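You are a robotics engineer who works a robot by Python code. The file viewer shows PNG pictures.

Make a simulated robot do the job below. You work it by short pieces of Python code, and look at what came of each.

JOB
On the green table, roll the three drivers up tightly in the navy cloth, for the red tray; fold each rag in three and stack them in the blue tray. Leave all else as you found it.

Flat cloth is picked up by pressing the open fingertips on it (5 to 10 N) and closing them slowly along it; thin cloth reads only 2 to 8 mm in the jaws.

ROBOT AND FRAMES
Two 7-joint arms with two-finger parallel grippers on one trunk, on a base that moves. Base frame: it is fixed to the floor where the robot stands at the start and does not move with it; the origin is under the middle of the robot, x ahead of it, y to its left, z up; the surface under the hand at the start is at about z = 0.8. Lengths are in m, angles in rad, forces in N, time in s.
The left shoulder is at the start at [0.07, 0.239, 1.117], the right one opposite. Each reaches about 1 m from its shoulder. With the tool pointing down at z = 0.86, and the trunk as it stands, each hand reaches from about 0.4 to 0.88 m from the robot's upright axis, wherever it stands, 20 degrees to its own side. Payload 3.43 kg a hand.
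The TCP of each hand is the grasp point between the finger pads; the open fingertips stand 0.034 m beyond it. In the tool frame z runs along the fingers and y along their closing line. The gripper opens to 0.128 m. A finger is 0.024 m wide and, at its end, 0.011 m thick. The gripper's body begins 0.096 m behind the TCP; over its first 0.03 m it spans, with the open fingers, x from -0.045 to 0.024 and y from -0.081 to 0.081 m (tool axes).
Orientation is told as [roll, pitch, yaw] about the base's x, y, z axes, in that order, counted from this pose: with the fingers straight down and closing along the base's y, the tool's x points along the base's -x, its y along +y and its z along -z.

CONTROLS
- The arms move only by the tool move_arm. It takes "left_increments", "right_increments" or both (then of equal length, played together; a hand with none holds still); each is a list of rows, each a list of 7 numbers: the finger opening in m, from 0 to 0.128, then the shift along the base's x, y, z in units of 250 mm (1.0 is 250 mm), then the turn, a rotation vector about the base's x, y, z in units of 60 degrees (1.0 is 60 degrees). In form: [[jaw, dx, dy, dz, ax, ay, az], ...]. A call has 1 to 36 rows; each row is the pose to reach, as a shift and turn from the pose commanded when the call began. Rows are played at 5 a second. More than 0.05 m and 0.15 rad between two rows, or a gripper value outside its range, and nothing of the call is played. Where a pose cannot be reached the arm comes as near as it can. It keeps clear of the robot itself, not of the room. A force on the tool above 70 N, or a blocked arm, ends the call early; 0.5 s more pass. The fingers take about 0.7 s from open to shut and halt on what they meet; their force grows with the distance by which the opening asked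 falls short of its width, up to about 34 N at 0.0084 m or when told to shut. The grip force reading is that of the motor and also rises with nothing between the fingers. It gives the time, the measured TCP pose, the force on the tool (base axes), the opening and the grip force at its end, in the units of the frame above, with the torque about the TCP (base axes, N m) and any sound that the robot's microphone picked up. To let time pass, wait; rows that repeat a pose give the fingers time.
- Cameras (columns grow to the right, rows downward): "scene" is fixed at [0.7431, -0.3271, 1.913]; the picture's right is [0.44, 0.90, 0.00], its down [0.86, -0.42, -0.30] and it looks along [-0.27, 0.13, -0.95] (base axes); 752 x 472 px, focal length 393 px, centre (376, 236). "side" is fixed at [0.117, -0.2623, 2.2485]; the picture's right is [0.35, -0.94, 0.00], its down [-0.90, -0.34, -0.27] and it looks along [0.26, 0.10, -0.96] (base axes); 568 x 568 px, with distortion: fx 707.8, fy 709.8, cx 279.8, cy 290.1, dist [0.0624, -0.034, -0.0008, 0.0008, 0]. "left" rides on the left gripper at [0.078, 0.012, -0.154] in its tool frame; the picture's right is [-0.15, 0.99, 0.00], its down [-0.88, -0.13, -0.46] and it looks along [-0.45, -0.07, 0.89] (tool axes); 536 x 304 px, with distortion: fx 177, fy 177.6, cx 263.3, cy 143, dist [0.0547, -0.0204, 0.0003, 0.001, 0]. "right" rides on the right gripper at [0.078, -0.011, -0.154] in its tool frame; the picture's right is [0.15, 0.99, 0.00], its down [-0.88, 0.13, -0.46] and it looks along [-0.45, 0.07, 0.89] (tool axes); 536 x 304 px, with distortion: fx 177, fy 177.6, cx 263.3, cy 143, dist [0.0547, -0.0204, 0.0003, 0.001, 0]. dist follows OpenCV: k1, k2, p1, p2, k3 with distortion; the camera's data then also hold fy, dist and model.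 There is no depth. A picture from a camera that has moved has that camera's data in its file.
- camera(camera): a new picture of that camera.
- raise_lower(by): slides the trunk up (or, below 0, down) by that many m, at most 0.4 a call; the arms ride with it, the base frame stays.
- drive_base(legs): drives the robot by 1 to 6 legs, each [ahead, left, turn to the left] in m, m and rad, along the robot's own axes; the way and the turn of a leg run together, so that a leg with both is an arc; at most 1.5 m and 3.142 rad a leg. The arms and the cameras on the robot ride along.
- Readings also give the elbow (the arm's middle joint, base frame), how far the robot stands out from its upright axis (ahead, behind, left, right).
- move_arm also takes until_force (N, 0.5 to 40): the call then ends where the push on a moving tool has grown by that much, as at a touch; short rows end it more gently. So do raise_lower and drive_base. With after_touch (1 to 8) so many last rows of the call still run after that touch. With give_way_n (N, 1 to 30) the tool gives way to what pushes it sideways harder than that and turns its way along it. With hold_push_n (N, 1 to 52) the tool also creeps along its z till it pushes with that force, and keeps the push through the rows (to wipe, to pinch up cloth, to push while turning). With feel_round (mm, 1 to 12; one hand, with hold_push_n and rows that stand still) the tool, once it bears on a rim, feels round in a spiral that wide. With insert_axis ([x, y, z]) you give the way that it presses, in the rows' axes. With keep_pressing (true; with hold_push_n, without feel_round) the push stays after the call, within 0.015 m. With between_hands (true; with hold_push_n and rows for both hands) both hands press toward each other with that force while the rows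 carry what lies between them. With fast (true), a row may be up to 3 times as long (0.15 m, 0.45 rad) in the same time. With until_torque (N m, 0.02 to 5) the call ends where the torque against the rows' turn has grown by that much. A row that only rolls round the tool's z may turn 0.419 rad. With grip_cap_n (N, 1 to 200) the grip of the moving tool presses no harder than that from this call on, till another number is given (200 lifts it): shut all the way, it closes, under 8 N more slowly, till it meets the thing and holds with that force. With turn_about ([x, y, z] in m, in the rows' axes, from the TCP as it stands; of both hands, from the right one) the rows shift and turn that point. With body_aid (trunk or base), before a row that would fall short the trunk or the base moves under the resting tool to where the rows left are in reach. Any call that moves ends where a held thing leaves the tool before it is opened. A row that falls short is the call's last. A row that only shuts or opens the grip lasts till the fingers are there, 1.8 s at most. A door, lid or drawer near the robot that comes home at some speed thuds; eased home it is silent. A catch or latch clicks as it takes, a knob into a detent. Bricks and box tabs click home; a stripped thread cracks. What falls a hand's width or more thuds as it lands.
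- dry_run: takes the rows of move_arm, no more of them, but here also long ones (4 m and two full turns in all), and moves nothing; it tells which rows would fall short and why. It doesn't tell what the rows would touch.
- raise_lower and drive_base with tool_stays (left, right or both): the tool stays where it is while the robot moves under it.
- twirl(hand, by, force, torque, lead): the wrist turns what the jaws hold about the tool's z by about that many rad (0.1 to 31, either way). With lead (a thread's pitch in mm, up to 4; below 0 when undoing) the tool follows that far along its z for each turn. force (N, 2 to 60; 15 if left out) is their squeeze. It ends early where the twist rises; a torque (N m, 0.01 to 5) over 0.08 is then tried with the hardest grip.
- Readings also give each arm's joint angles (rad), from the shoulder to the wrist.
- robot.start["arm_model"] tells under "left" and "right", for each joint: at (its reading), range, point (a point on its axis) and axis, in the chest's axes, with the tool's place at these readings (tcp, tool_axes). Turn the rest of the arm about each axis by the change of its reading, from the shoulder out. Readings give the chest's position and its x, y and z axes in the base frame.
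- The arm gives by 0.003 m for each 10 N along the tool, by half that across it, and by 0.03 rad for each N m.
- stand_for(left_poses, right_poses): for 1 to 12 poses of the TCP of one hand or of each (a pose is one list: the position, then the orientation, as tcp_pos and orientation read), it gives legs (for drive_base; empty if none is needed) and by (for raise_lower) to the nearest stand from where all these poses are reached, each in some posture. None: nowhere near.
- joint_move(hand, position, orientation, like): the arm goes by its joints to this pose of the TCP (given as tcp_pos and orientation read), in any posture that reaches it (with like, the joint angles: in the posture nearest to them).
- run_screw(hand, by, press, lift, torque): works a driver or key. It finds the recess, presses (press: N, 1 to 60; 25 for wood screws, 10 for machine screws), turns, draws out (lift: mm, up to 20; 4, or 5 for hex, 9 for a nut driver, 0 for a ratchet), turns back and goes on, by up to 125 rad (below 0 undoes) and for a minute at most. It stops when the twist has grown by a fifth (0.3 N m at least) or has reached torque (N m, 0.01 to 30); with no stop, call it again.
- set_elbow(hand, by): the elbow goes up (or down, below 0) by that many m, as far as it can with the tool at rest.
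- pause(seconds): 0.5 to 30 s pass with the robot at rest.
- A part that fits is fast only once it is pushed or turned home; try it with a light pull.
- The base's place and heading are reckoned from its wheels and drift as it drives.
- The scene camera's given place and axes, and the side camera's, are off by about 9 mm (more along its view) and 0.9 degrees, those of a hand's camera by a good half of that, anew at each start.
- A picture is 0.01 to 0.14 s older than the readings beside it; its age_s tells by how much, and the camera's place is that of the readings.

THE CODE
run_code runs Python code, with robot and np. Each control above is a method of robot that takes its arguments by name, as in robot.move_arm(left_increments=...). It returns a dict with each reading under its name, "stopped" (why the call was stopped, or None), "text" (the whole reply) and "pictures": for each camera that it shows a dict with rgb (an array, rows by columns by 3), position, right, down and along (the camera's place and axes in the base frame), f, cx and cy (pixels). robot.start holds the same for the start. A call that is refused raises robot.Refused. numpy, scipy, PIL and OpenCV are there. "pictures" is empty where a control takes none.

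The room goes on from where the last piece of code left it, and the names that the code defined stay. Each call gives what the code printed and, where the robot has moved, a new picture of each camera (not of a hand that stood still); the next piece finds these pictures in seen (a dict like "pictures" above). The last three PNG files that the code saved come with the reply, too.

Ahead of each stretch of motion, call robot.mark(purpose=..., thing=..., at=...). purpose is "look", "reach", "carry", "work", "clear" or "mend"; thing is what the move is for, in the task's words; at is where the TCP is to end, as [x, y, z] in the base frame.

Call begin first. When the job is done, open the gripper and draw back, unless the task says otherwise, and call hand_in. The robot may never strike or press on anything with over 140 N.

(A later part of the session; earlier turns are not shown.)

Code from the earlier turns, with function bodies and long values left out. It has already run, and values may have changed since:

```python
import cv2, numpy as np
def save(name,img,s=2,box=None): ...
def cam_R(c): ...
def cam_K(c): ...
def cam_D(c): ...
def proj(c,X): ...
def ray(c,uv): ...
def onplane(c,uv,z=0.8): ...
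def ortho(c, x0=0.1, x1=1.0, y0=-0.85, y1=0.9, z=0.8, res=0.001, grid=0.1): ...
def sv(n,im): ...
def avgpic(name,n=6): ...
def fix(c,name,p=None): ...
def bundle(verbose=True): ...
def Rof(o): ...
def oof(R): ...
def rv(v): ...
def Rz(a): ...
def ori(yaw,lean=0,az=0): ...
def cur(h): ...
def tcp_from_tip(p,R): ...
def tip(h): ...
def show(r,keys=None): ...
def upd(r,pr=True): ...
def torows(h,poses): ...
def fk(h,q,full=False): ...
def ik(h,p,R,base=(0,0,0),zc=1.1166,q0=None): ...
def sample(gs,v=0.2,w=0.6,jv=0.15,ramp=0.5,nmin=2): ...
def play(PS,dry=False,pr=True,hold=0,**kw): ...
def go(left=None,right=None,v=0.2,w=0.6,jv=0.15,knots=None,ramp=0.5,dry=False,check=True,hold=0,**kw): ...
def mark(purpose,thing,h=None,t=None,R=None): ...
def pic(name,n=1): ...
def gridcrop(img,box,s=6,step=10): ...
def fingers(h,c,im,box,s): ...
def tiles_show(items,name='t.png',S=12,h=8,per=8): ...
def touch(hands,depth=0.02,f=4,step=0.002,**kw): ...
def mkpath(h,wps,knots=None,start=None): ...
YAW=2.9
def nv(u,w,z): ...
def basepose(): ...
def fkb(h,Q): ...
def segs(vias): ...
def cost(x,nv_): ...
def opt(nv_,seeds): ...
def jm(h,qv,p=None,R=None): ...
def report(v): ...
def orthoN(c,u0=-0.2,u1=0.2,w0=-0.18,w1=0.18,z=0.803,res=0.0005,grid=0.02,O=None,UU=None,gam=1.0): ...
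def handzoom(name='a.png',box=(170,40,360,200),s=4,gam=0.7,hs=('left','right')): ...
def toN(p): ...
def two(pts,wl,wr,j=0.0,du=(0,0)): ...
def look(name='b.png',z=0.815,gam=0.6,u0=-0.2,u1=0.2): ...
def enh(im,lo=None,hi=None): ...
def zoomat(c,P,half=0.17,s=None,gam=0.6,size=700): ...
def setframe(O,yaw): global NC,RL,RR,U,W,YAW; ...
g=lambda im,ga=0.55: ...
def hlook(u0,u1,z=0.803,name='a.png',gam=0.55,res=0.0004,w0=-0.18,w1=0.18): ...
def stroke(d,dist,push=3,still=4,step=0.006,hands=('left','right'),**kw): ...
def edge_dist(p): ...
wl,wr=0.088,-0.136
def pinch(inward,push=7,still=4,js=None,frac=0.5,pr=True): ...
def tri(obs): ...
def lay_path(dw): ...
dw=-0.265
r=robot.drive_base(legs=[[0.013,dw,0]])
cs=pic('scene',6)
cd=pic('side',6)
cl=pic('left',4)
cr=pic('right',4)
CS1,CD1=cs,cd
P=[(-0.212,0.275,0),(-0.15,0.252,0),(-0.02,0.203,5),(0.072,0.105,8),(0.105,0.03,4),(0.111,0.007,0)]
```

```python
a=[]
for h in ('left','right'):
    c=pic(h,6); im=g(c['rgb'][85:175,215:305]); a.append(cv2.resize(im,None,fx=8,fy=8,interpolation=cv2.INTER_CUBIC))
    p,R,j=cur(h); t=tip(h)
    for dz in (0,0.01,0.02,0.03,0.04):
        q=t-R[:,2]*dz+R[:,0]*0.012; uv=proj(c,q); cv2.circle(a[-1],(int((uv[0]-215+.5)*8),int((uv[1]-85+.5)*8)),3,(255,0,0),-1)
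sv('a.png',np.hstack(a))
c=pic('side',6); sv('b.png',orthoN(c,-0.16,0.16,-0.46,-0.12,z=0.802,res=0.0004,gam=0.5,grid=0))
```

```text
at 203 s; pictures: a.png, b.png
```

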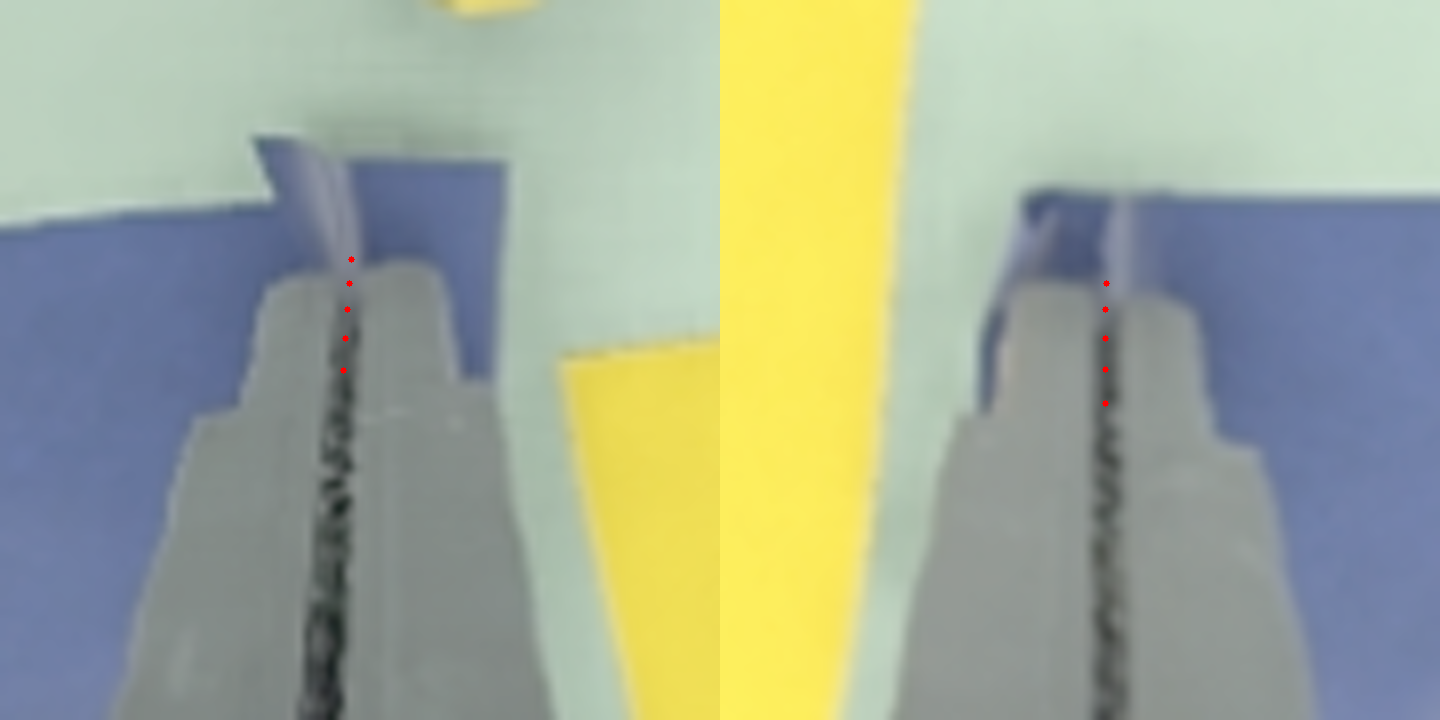

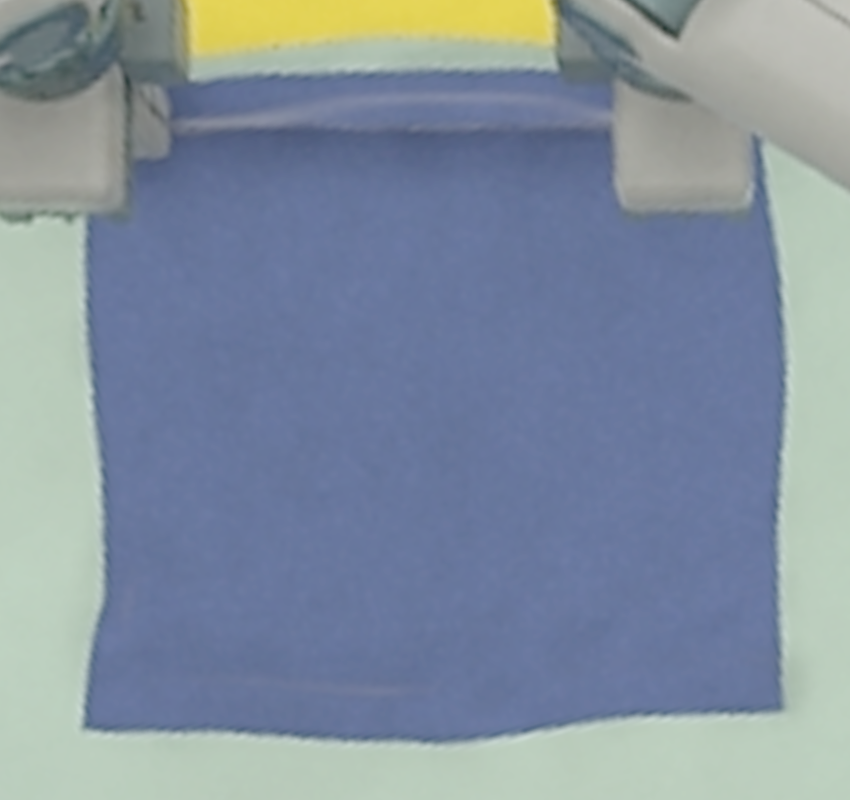

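```python
cl=pic('left',8); cr=pic('right',8)
A=cv2.resize(g(cl['rgb'][100:230,50:200]),None,fx=6,fy=6,interpolation=cv2.INTER_CUBIC)
B=cv2.resize(g(cr['rgb'][100:230,335:485]),None,fx=6,fy=6,interpolation=cv2.INTER_CUBIC)
sv('a.png',np.hstack([A,B]))
sv('b.png',np.hstack([orthoN(c,-0.17,0.05,-0.46,-0.12,z=0.802,res=0.0004,gam=0.6) for c in (cl,cr)]))
```

```text
at 203 s; pictures: a.png, b.png
```

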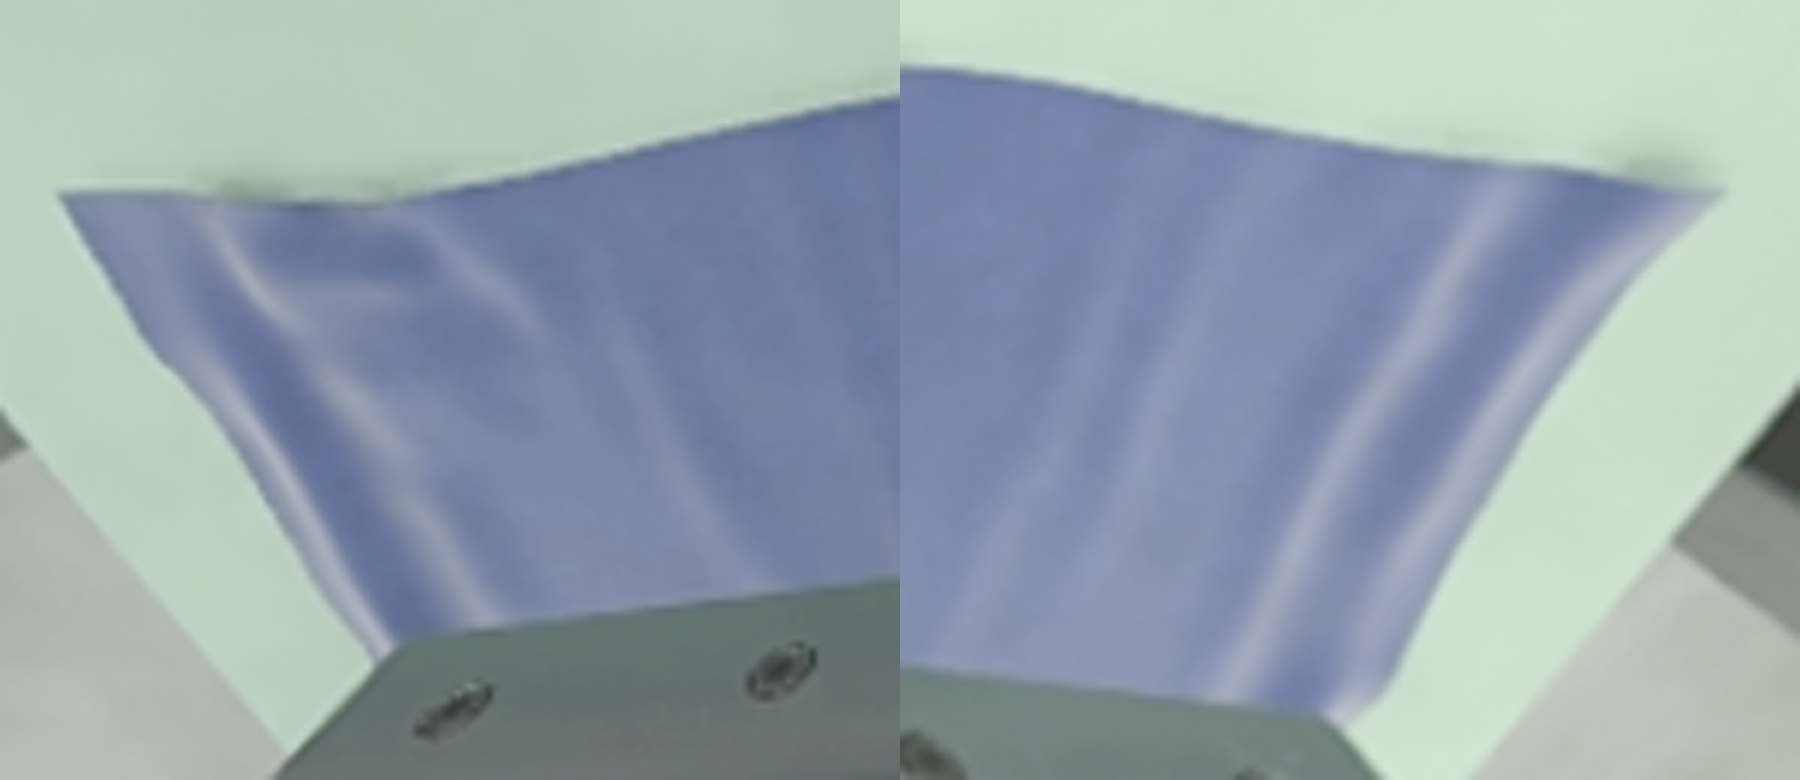

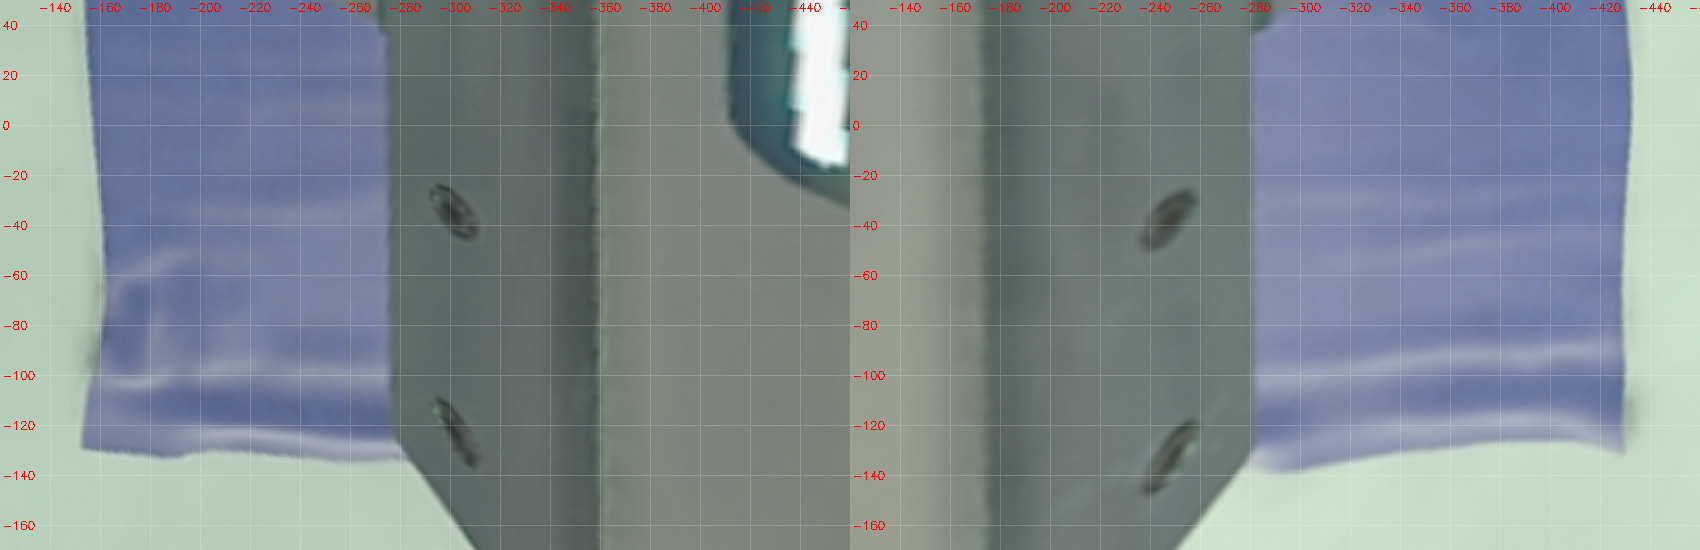

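```python
mark('clear','navy cloth',t=nv(0.062,wl+dw,0.05),R=ori(-90+YAW))
PS={}
for h,w_ in (('left',wl+dw),('right',wr+dw)):
    R=ori((-90 if h=='left' else 90)+YAW); rows=[]
    for u,z,j in [(0.107,0.004,0),(0.102,0.002,0),(0.097,0.002,0),(0.092,0.002,0),(0.09,0.002,0.012),(0.085,0.002,0.02),(0.08,0.002,0.028),(0.076,0.002,0.036),(0.072,0.002,0.044),(0.068,0.002,0.052),(0.064,0.002,0.06),(0.062,0.002,0.06)]:
        rows.append((tcp_from_tip(nv(u,w_,z),R),R,j))
    PS[h]=rows
play(PS,hold_push_n=3)
hlook(-0.06,0.16,w0=-0.48,w1=-0.1,res=0.0005)
sv('b.png',np.hstack([orthoN(pic(c,3),-0.24,0.18,-0.48,-0.1,z=0.802,res=0.0007,gam=0.6) for c in ['scene','side']]))
```

```text
stopped: None clock 205.4
left tip [0.3852 0.0239 0.8016] ori [  0.3   0.  -87. ] F [0.7, -0.3, 1.2] w 0.0596 gf 0.0 q [1.368, 0.457, -1.726, 1.569, 1.374, -1.326, -0.37] elb [0.215, 0.307, 1.161]
right tip [ 0.3965 -0.1998  0.8023] ori [ 0.2 -0.2 92.7] F [1.0, 0.9, 2.0] w 0.0602 gf 0.1 q [1.372, 0.428, -1.724, 1.513, 1.4, -1.325, -0.494] elb [0.223, -0.48, 1.162]
left joints allow a turn about the tool's z of: [2.618, -3.491] | right joints allow a turn about the tool's z of: [3.491, -2.443] | trunk travel left (down, up): [-0.727, 0.213] | robot x, y, heading: [-0.2466, -0.0964, 0.006] | stands out: [0.71, 0.3, 0.48, 0.46] | chest position: [-0.237, -0.0939, 1.2458]
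at 205 s; pictures: scene, right, left, side, a.png, b.png
```

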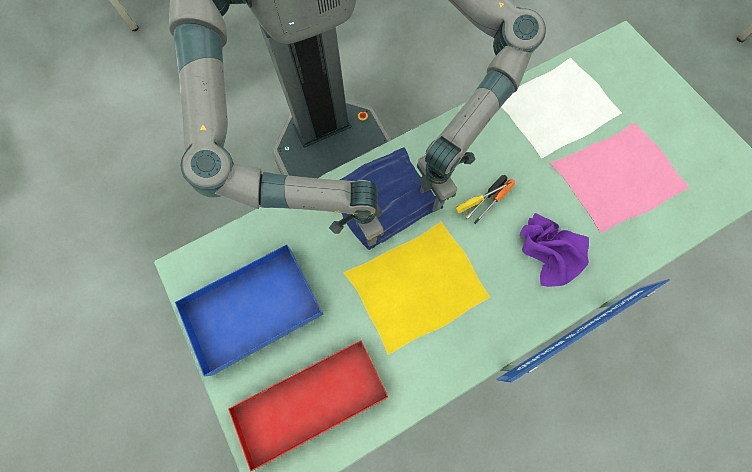

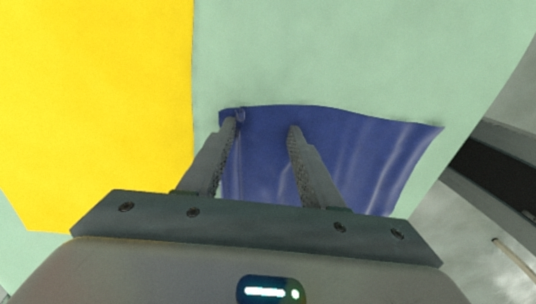

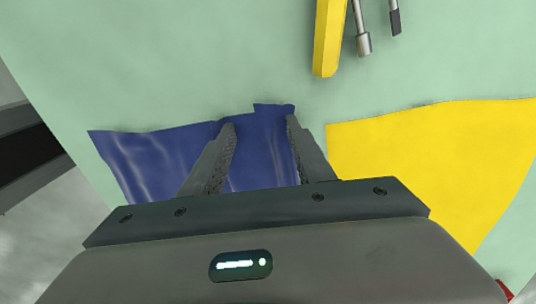

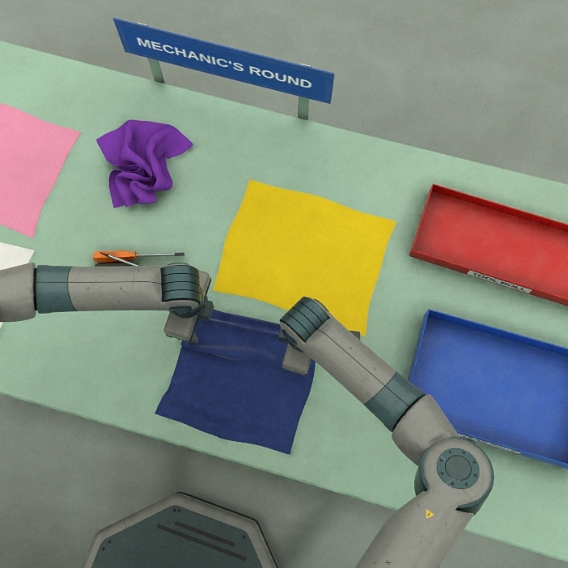

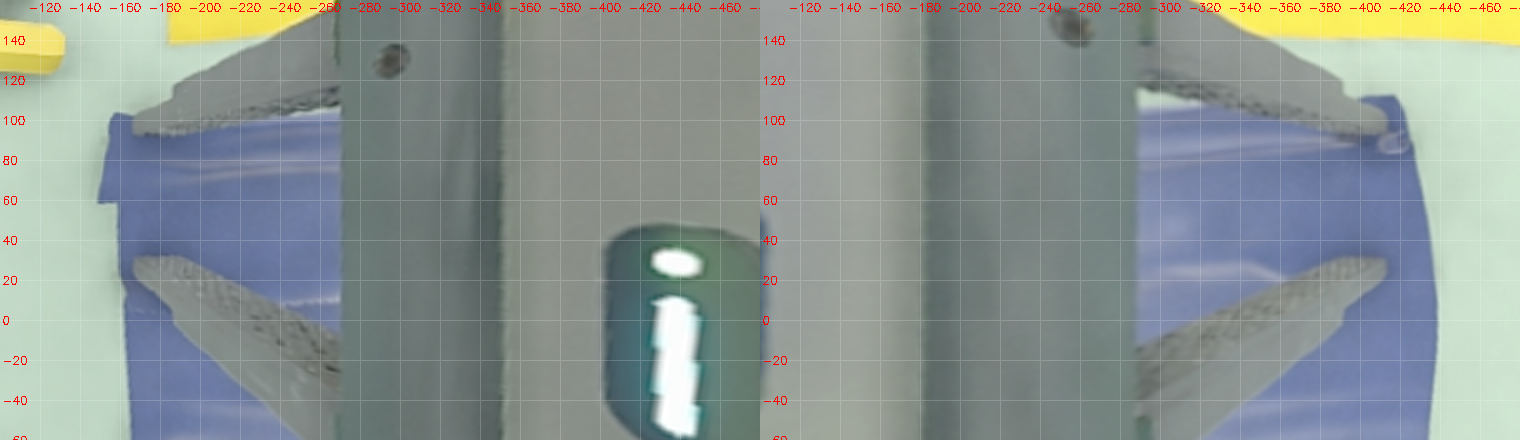

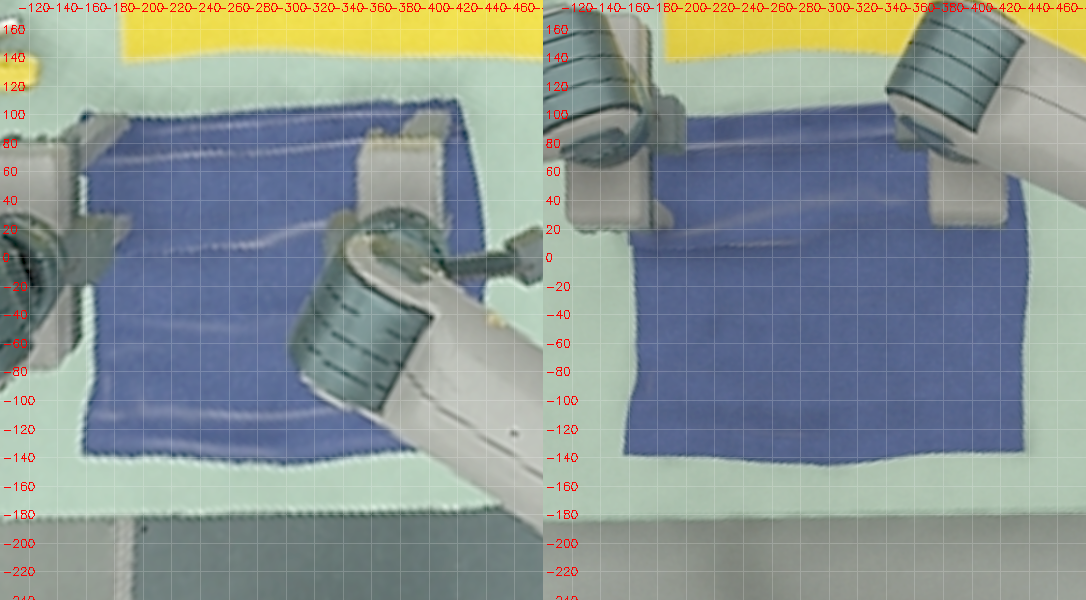

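```python
handzoom('a.png',box=(190,70,340,200),s=6,gam=0.55)
go(**two([(0.062,0.045,0)],wl+dw,wr+dw,j=0.06),v=0.1)
hlook(-0.04,0.14,w0=-0.46,w1=-0.12,res=0.0004,name='b.png')
handzoom('c.png',box=(190,50,340,180),s=6,gam=0.55)
```

```text
dry 5 every row is in reach
stopped: None clock 207.0
left tip [0.3848 0.0249 0.8449] ori [ -0.2   0.3 -87.4] F [-1.1, 0.6, -0.1] w 0.0596 gf 0.2 q [1.422, 0.471, -1.691, 1.609, 1.426, -1.393, -0.37] elb [0.217, 0.313, 1.184]
right tip [ 0.3951 -0.1998  0.8446] ori [ 0.3 -0.1 92.7] F [-0.1, 0.4, -0.1] w 0.0602 gf 0.1 q [1.424, 0.445, -1.691, 1.562, 1.438, -1.386, -0.476] elb [0.224, -0.487, 1.184]
left joints allow a turn about the tool's z of: [2.618, -3.665] | right joints allow a turn about the tool's z of: [3.491, -2.443] | trunk travel left (down, up): [-0.727, 0.213] | robot x, y, heading: [-0.2466, -0.0964, 0.006] | stands out: [0.7, 0.3, 0.48, 0.47] | chest position: [-0.2368, -0.094, 1.2459]
at 207 s; pictures: scene, right, left, side, a.png, b.png, c.png
```

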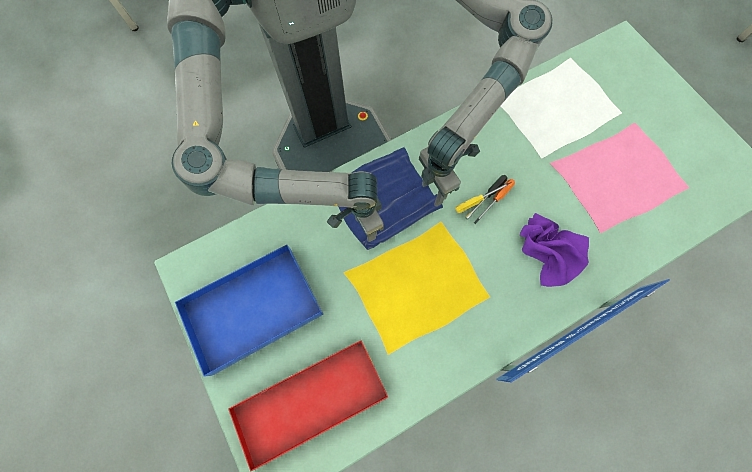

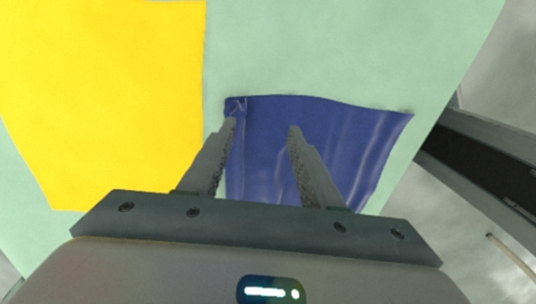

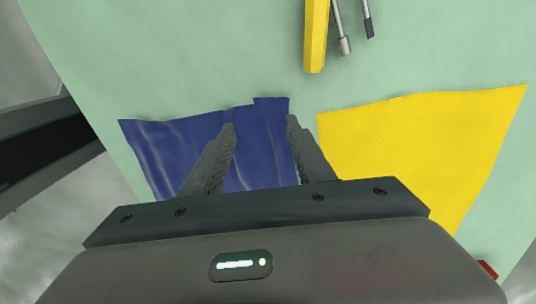

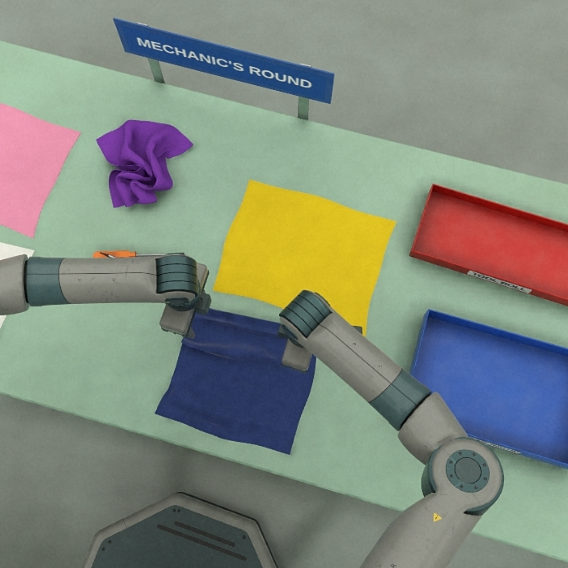

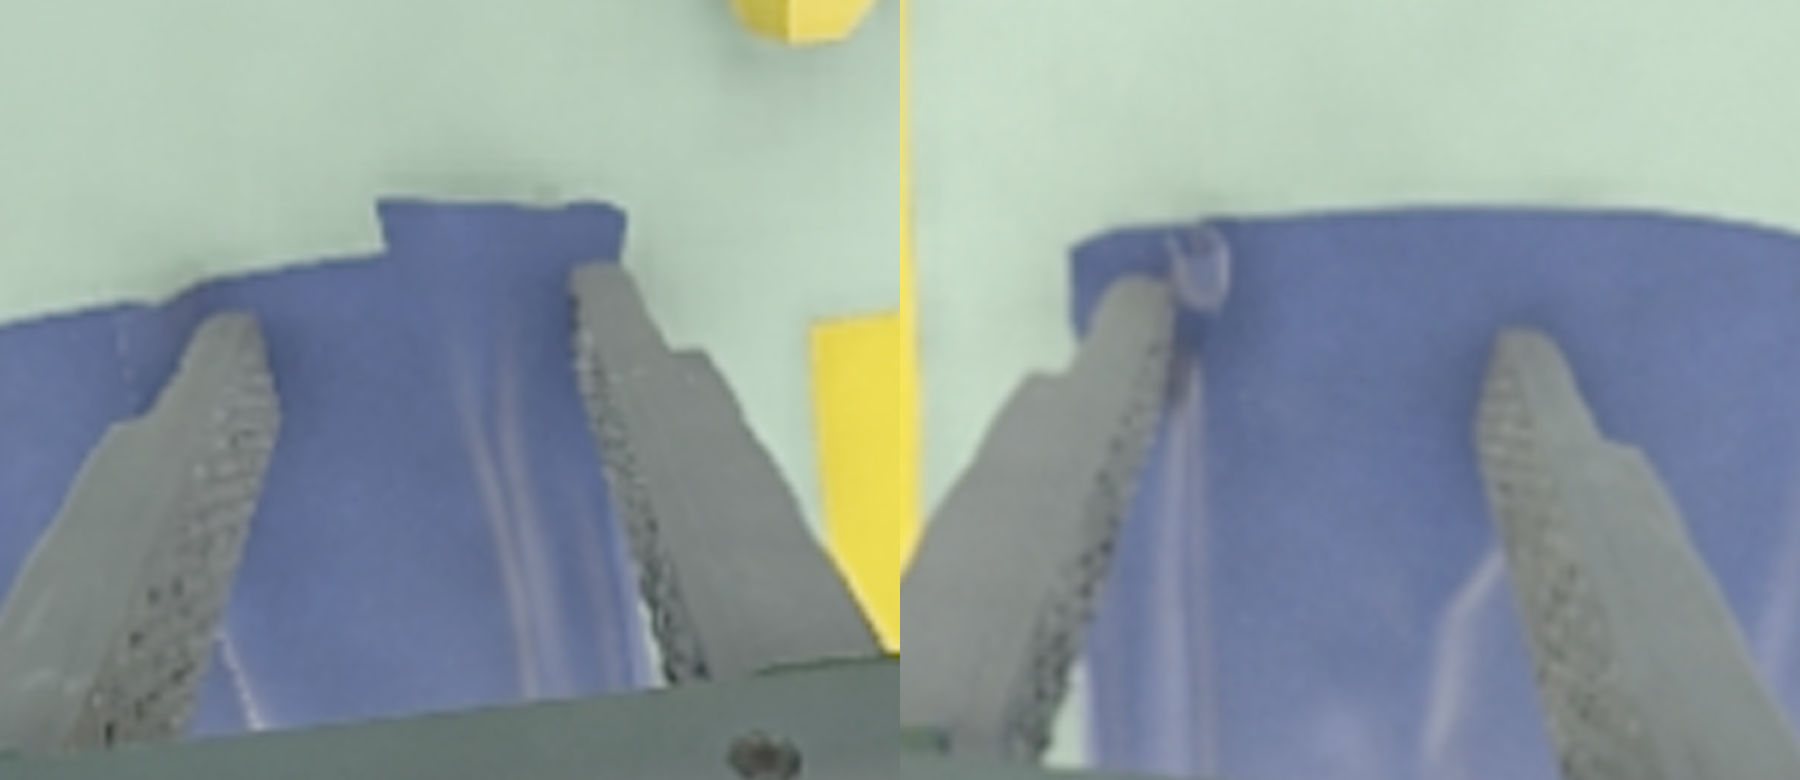

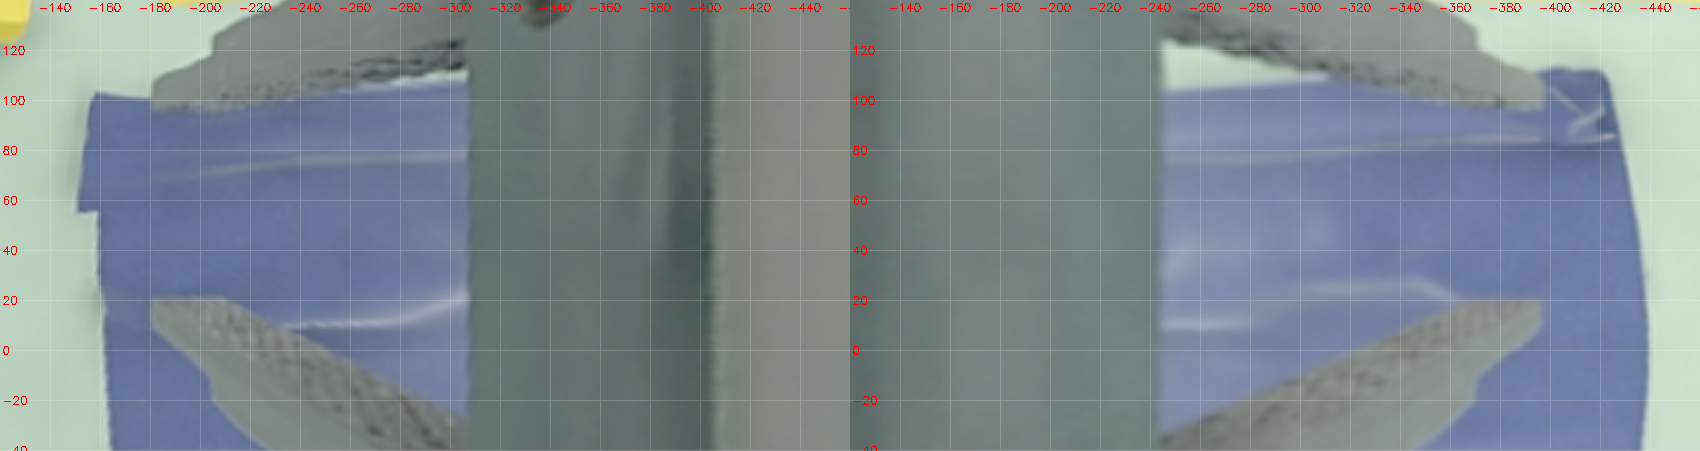

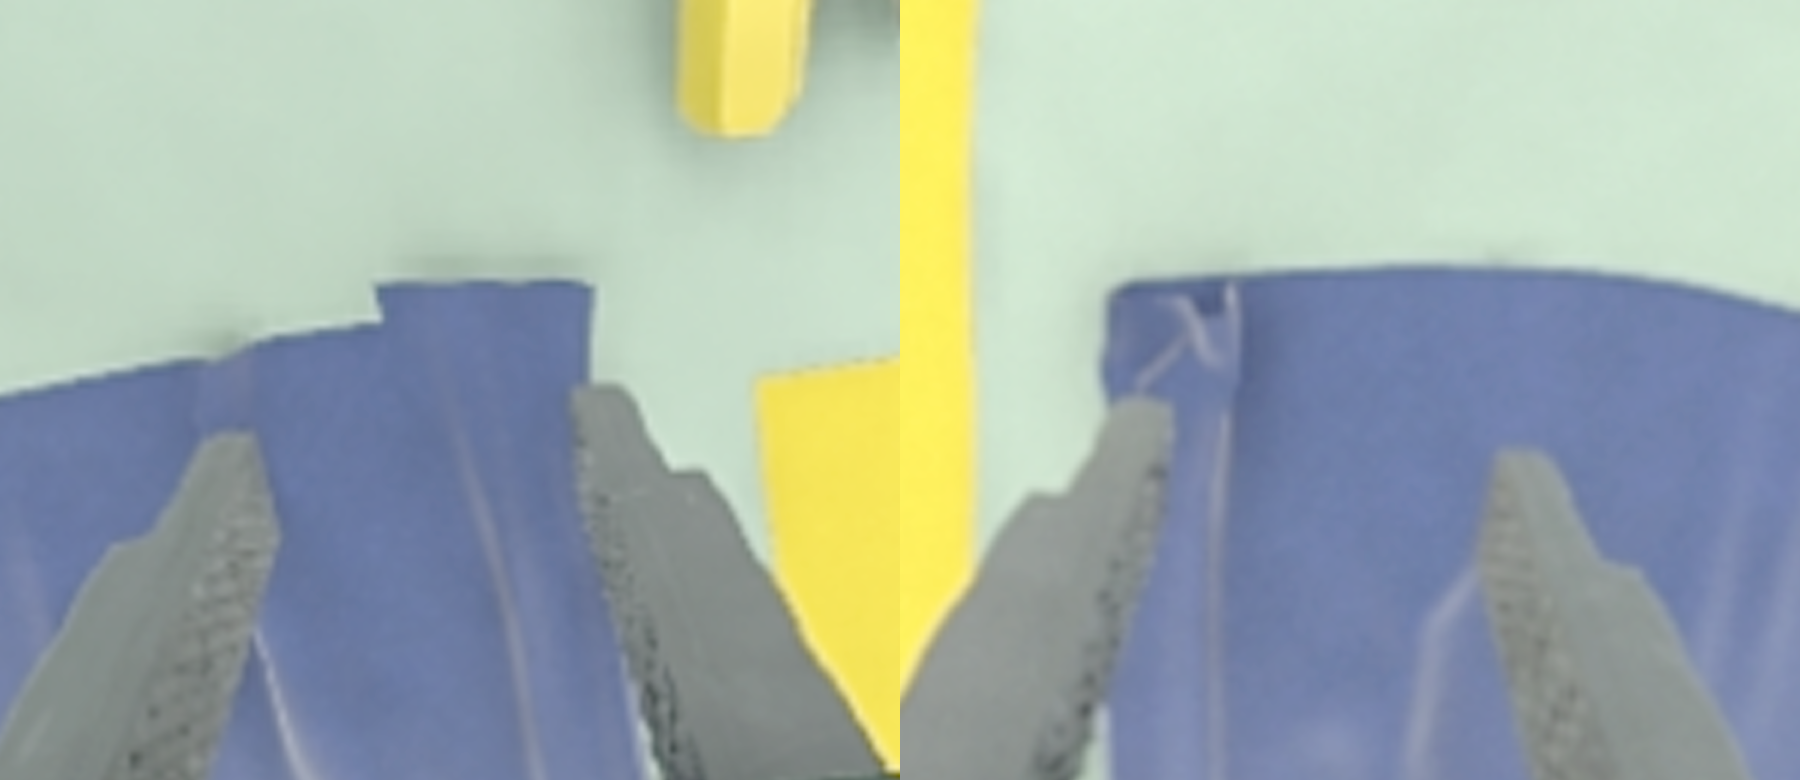

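```python
def triN(obs,z0):
    A=np.zeros((3,3)); b=np.zeros(3); rs=[]
    for c,(u,w_) in obs:
        o=np.array(c['position']); p=nv(u,w_,0); p[2]=z0; d=p-o; d/=np.linalg.norm(d); M=np.eye(3)-np.outer(d,d); A+=M; b+=M@o; rs.append((M,o))
    x=np.linalg.solve(A,b); return toN(x),[round(float(np.linalg.norm(M@(x-o))),4) for M,o in rs]
for nm,a,b in [('y end',(0.131,-0.130),(0.1315,-0.129)),('y neck',(0.1315,-0.034),(0.138,-0.038)),('y tip',(0.1335,0.070),(0.144,0.066)),('o neck',(0.1605,-0.010),(0.160,-0.010)),('o tip',(0.1925,-0.105),(0.1925,-0.104)),('b tip',(0.167,-0.117),(0.1675,-0.117))]:
    print(nm,triN([(CS1,a),(CD1,b)],0.812))
cl=pic('left',6)
sv('a.png',np.hstack([orthoN(c,0.08,0.22,-0.16,0.0,z=0.812,res=0.00025,gam=0.8,grid=0.01) for c in (cl,CD1)]))
# reach check
print(robot.dry_run(right_increments=torows('right',[(tcp_from_tip(nv(0.133,-0.07,0.012),ori(90+YAW)),ori(90+YAW),0.04)]),left_increments=torows('left',[(tcp_from_tip(nv(0.14,0.12,0.08),ori(-90+YAW+17)),ori(-90+YAW+17),0.02)]))['text'])
```

```text
y end (array([ 0.1312, -0.1296,  0.0124]), [0.0005, 0.0005])
y neck (array([ 0.1348, -0.0413,  0.0262]), [0.0008, 0.0008])
y tip (array([0.1387, 0.0583, 0.0332]), [0.0, 0.0])
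o neck (array([ 0.1603, -0.0096,  0.0111]), [0.0001, 0.0001])
o tip (array([ 0.1925, -0.1043,  0.0114]), [0.0005, 0.0005])
b tip (array([ 0.1672, -0.1173,  0.013 ]), [0.0001, 0.0001])
right hand would fall short: row 1 (row 1: joint 2 at its end (1 is at the shoulder); short by 0.045 m and 0.0 rad; no clear posture reaches the last pose from here; it does with the base 0.2 m ahead and 0.0 to the left; with body_aid the robot looks for a place from which the rows are in reach)
at 207 s; pictures: scene, side, a.png
```

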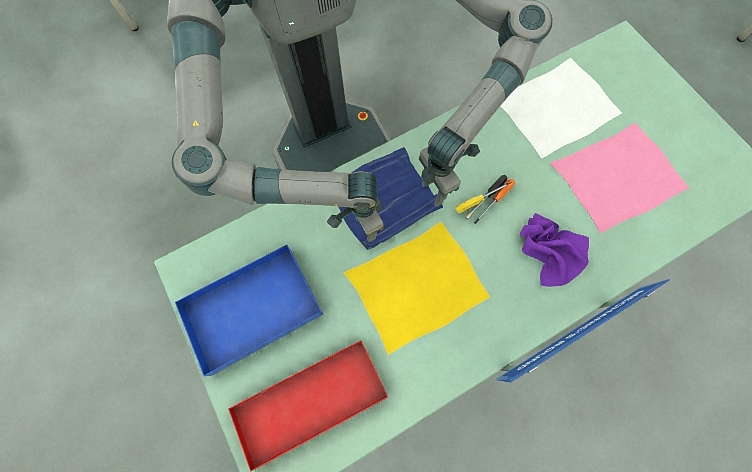

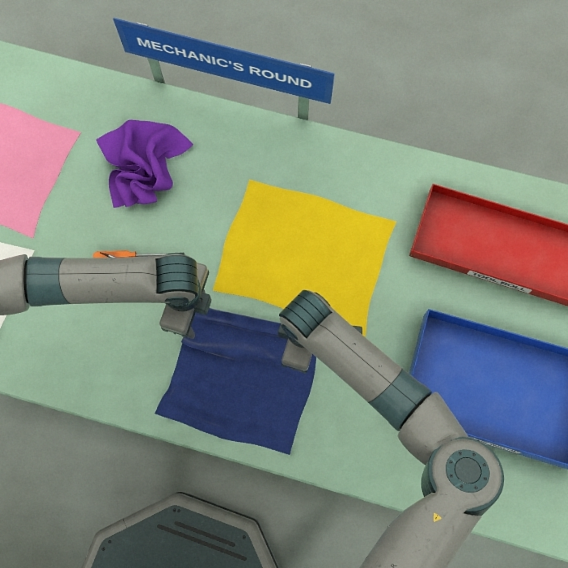

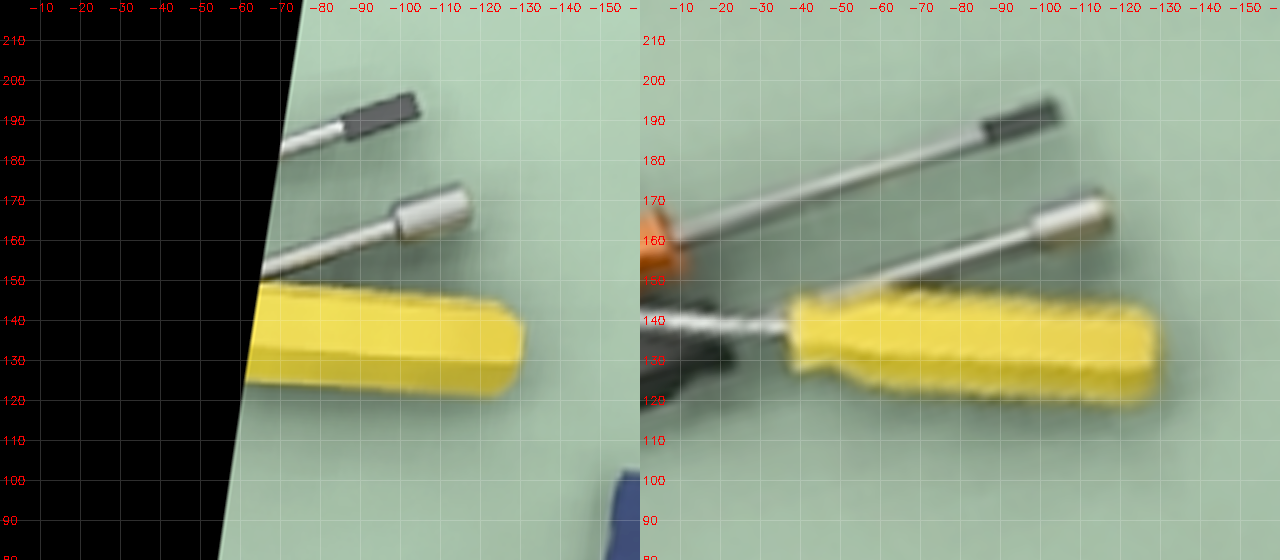

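```python
Ry=ori(90+YAW-2.3,6.5,90+YAW); Rb=ori(-90+YAW+17.6)
mark('reach','yellow driver',t=nv(0.1305,-0.114,0.008),R=Ry)
go(left=[(nv(0.085,-0.08,0.085),ori(-90+YAW+7),0.04),(nv(0.12,0.065,0.085),Rb,0.018)],
   right=[(nv(0.095,-0.28,0.075),ori(90+YAW-1,3,90+YAW),0.045),(nv(0.1305,-0.117,0.045),Ry,0.033)],v=0.2)
cr=pic('right',6); cl=pic('left',6)
sv('a.png',np.hstack([orthoN(cr,0.08,0.22,-0.2,-0.04,z=0.815,res=0.00025,gam=0.8,grid=0.01),gridcrop(cr['rgb'],(200,50,340,190),4)[:560]]))
```

```text
dry 10 every row is in reach
stopped: None clock 210.3
left tip [0.4302 0.2682 0.8855] ori [  0.1  -0.2 -69.4] F [-1.6, 0.7, -0.5] w 0.0188 gf 0.1 q [1.468, 0.826, -1.639, 1.464, 1.511, -1.414, -0.569] elb [0.138, 0.44, 1.212]
right tip [0.4504 0.0882 0.8447] ori [ 0.3 -6.2 90.9] F [-0.6, 0.2, -0.6] w 0.0342 gf 0.0 q [1.372, -0.248, -1.593, 0.688, 1.494, -1.353, -0.649] elb [0.227, -0.196, 1.166]
left joints allow a turn about the tool's z of: [2.269, -3.491] | right joints allow a turn about the tool's z of: [3.665, -2.269] | trunk travel left (down, up): [-0.727, 0.213] | robot x, y, heading: [-0.2466, -0.0964, 0.006] | stands out: [0.76, 0.3, 0.61, 0.31] | chest position: [-0.2368, -0.0913, 1.2462]
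at 210 s; pictures: scene, right, left, side, a.png
```

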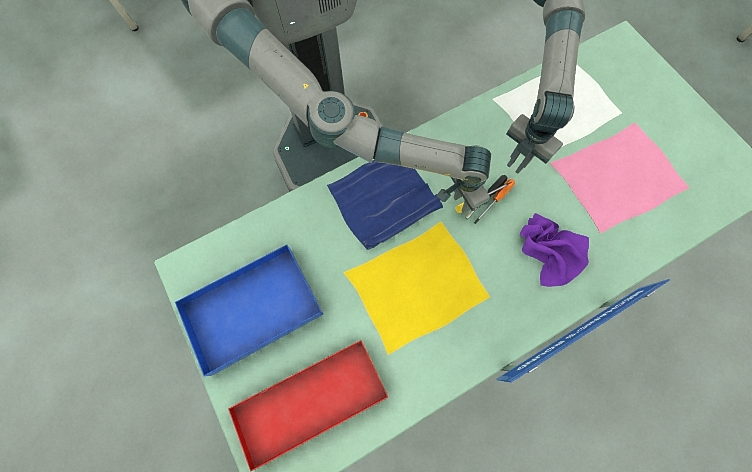

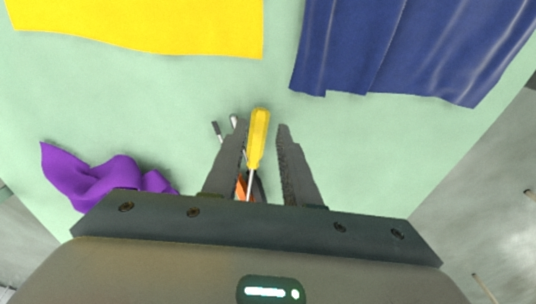

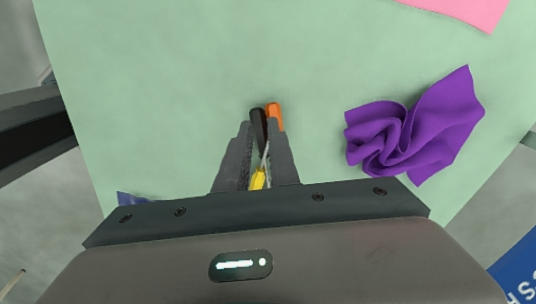

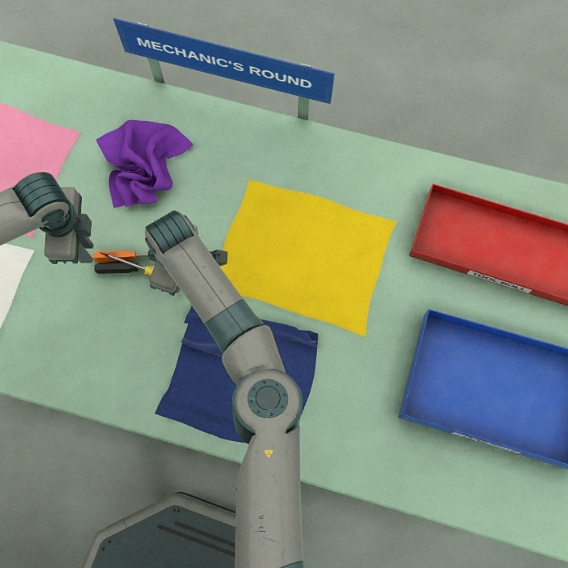

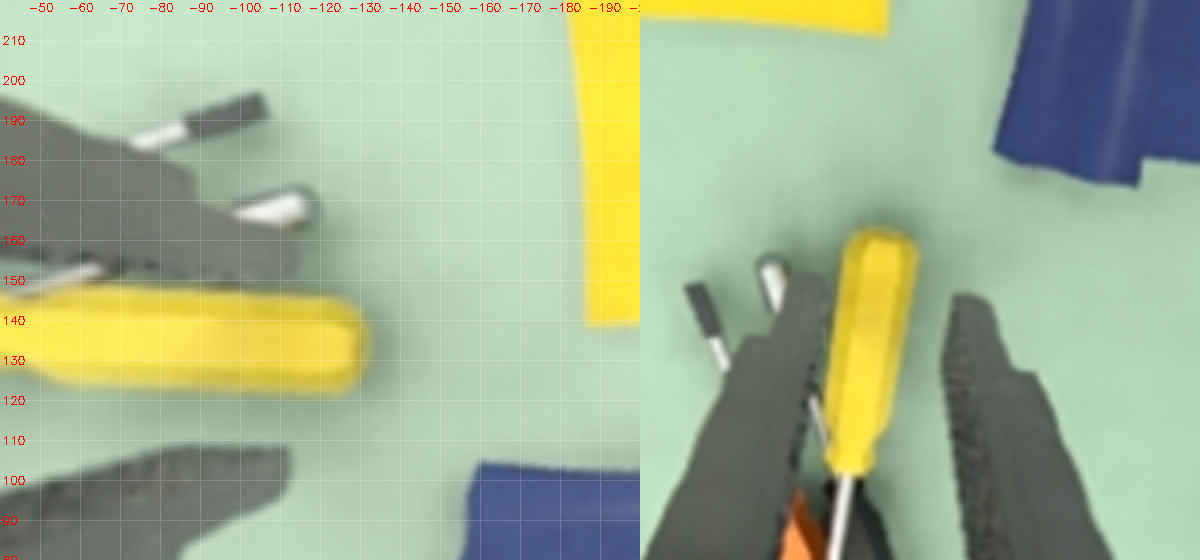

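```python
r=go(right=[(nv(0.1323,-0.116,0.028),Ry,0.0295),(nv(0.1323,-0.116,0.008),Ry,0.0295)],v=0.06,until_force=6)
if not r['stopped']:
    p=tcp_from_tip(nv(0.1335,-0.116,0.008),Ry)
    r=play({'right':[(p,Ry,0.022),(p,Ry,0.01),(p,Ry,0.0),(p,Ry,0.0)]})
    sv('a.png',gridcrop(pic('right',3)['rgb'],(200,70,340,200),5))
```

```text
dry 6 every row is in reach
stopped: None clock 212.9
left tip [0.4303 0.268  0.8854] ori [  0.1  -0.3 -69.4] F [-1.4, 0.7, -0.8] w 0.0188 gf 0.0 q [1.468, 0.826, -1.639, 1.464, 1.511, -1.414, -0.569] elb [0.138, 0.439, 1.212]
right tip [0.4512 0.0888 0.8081] ori [ 0.2 -6.5 90.4] F [-0.3, 0.3, 0.1] w 0.0311 gf 0.1 q [1.316, -0.276, -1.595, 0.606, 1.466, -1.307, -0.691] elb [0.218, -0.184, 1.144]
right joints allow a turn about the tool's z of: [3.665, -2.269] | trunk travel left (down, up): [-0.727, 0.213] | robot x, y, heading: [-0.2466, -0.0964, 0.006] | stands out: [0.76, 0.3, 0.61, 0.31] | chest position: [-0.2368, -0.0913, 1.2462]
stopped: None clock 214.0
left tip [0.4302 0.268  0.8855] ori [  0.1  -0.3 -69.4] F [-1.1, 0.7, -0.6] w 0.0188 gf 0.0 q [1.468, 0.826, -1.639, 1.464, 1.511, -1.412, -0.569] elb [0.138, 0.439, 1.212]
right tip [0.453  0.0895 0.8081] ori [ 0.3 -6.5 90.4] F [-0.2, 0.2, 1.6] w 0.0235 gf 33.3 q [1.316, -0.288, -1.592, 0.578, 1.468, -1.307, -0.709] elb [0.216, -0.179, 1.145]
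right joints allow a turn about the tool's z of: [3.665, -2.269] | trunk travel left (down, up): [-0.727, 0.213] | robot x, y, heading: [-0.2466, -0.0964, 0.006] | stands out: [0.76, 0.3, 0.61, 0.31] | chest position: [-0.237, -0.0914, 1.2463]
at 214 s; pictures: scene, right, side, a.png
```

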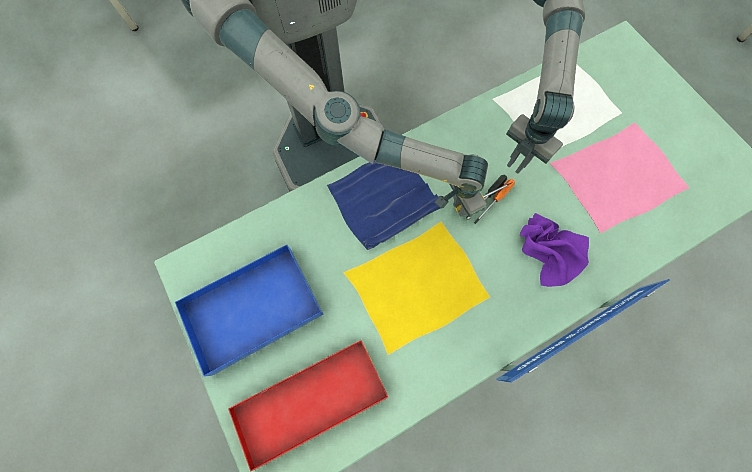

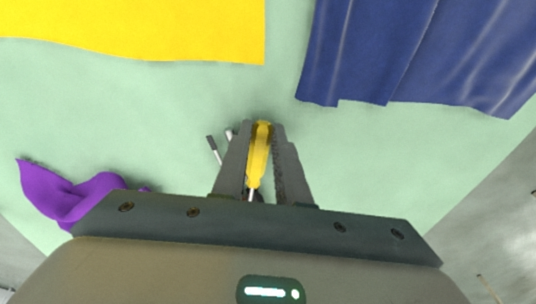

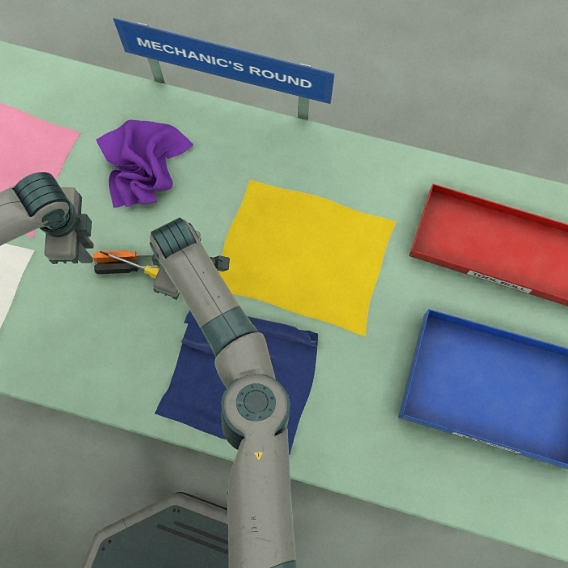

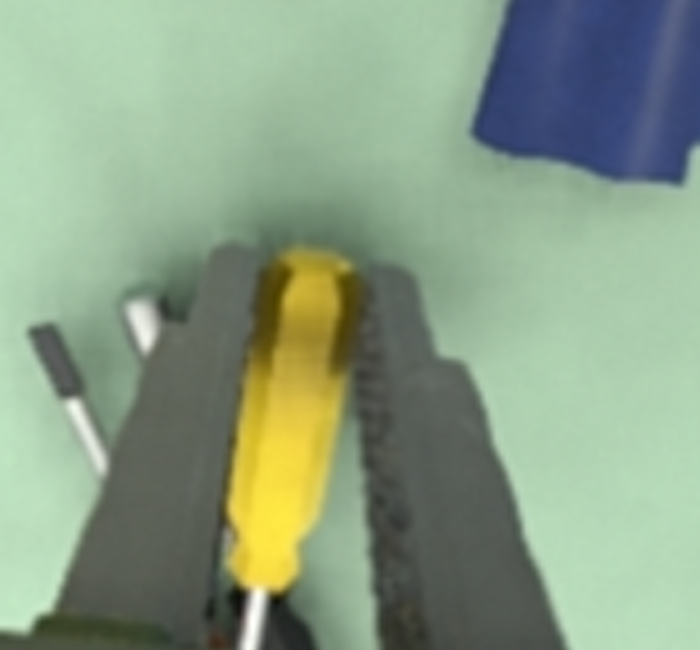

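```python
mark('carry','yellow driver',t=nv(0.07,-0.52,0.06),R=Ry)
Ry2=ori(90+YAW,3,90+YAW)
bk=np.array([0.1335,-0.022])+0.0145*np.array([np.sin(np.radians(18.5)),-np.cos(np.radians(18.5))]); print(bk)
Rb=ori(-90+YAW+18.5)
t0=tip('left'); R0l=cur('left')[1]
go(right=[(nv(0.1335,-0.12,0.035),Ry,0.0),(nv(0.125,-0.22,0.065),Ry,0.0),(nv(0.07,-0.52,0.06),Ry2,0.0)],
   left=[(t0,R0l,0.018),(nv(0.122,0.05,0.082),Rb,0.018),(nv(bk[0],bk[1],0.04),Rb,0.018)],v=0.2,knots=[0,0.17,0.42,1])
cl=pic('left',6); cd=pic('side',4)
sv('a.png',np.hstack([orthoN(c,0.08,0.22,-0.13,0.09,z=0.812,res=0.0003,gam=0.8,grid=0.01) for c in (cl,cd)]))
```

```text
[ 0.1381 -0.0358]
dry 14 every row is in reach
stopped: None clock 218.1
left tip [0.4529 0.1703 0.8401] ori [ -0.3   0.1 -68.9] F [-0.3, 0.8, -0.2] w 0.0188 gf 0.0 q [1.41, 0.627, -1.662, 1.367, 1.478, -1.365, -0.45] elb [0.187, 0.371, 1.186]
right tip [ 0.41   -0.318   0.8599] ori [ 0.  -3.  93.2] F [-0.2, 0.2, 0.0] w 0.0235 gf 34.2 q [1.429, 0.679, -1.658, 1.58, 1.487, -1.354, -0.714] elb [0.179, -0.576, 1.195]
left joints allow a turn about the tool's z of: [2.443, -3.491] | right joints allow a turn about the tool's z of: [3.665, -2.269] | trunk travel left (down, up): [-0.727, 0.213] | robot x, y, heading: [-0.2466, -0.0964, 0.006] | stands out: [0.77, 0.3, 0.54, 0.56] | chest position: [-0.2366, -0.0939, 1.2472]
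at 218 s; pictures: scene, right, left, side, a.png
```

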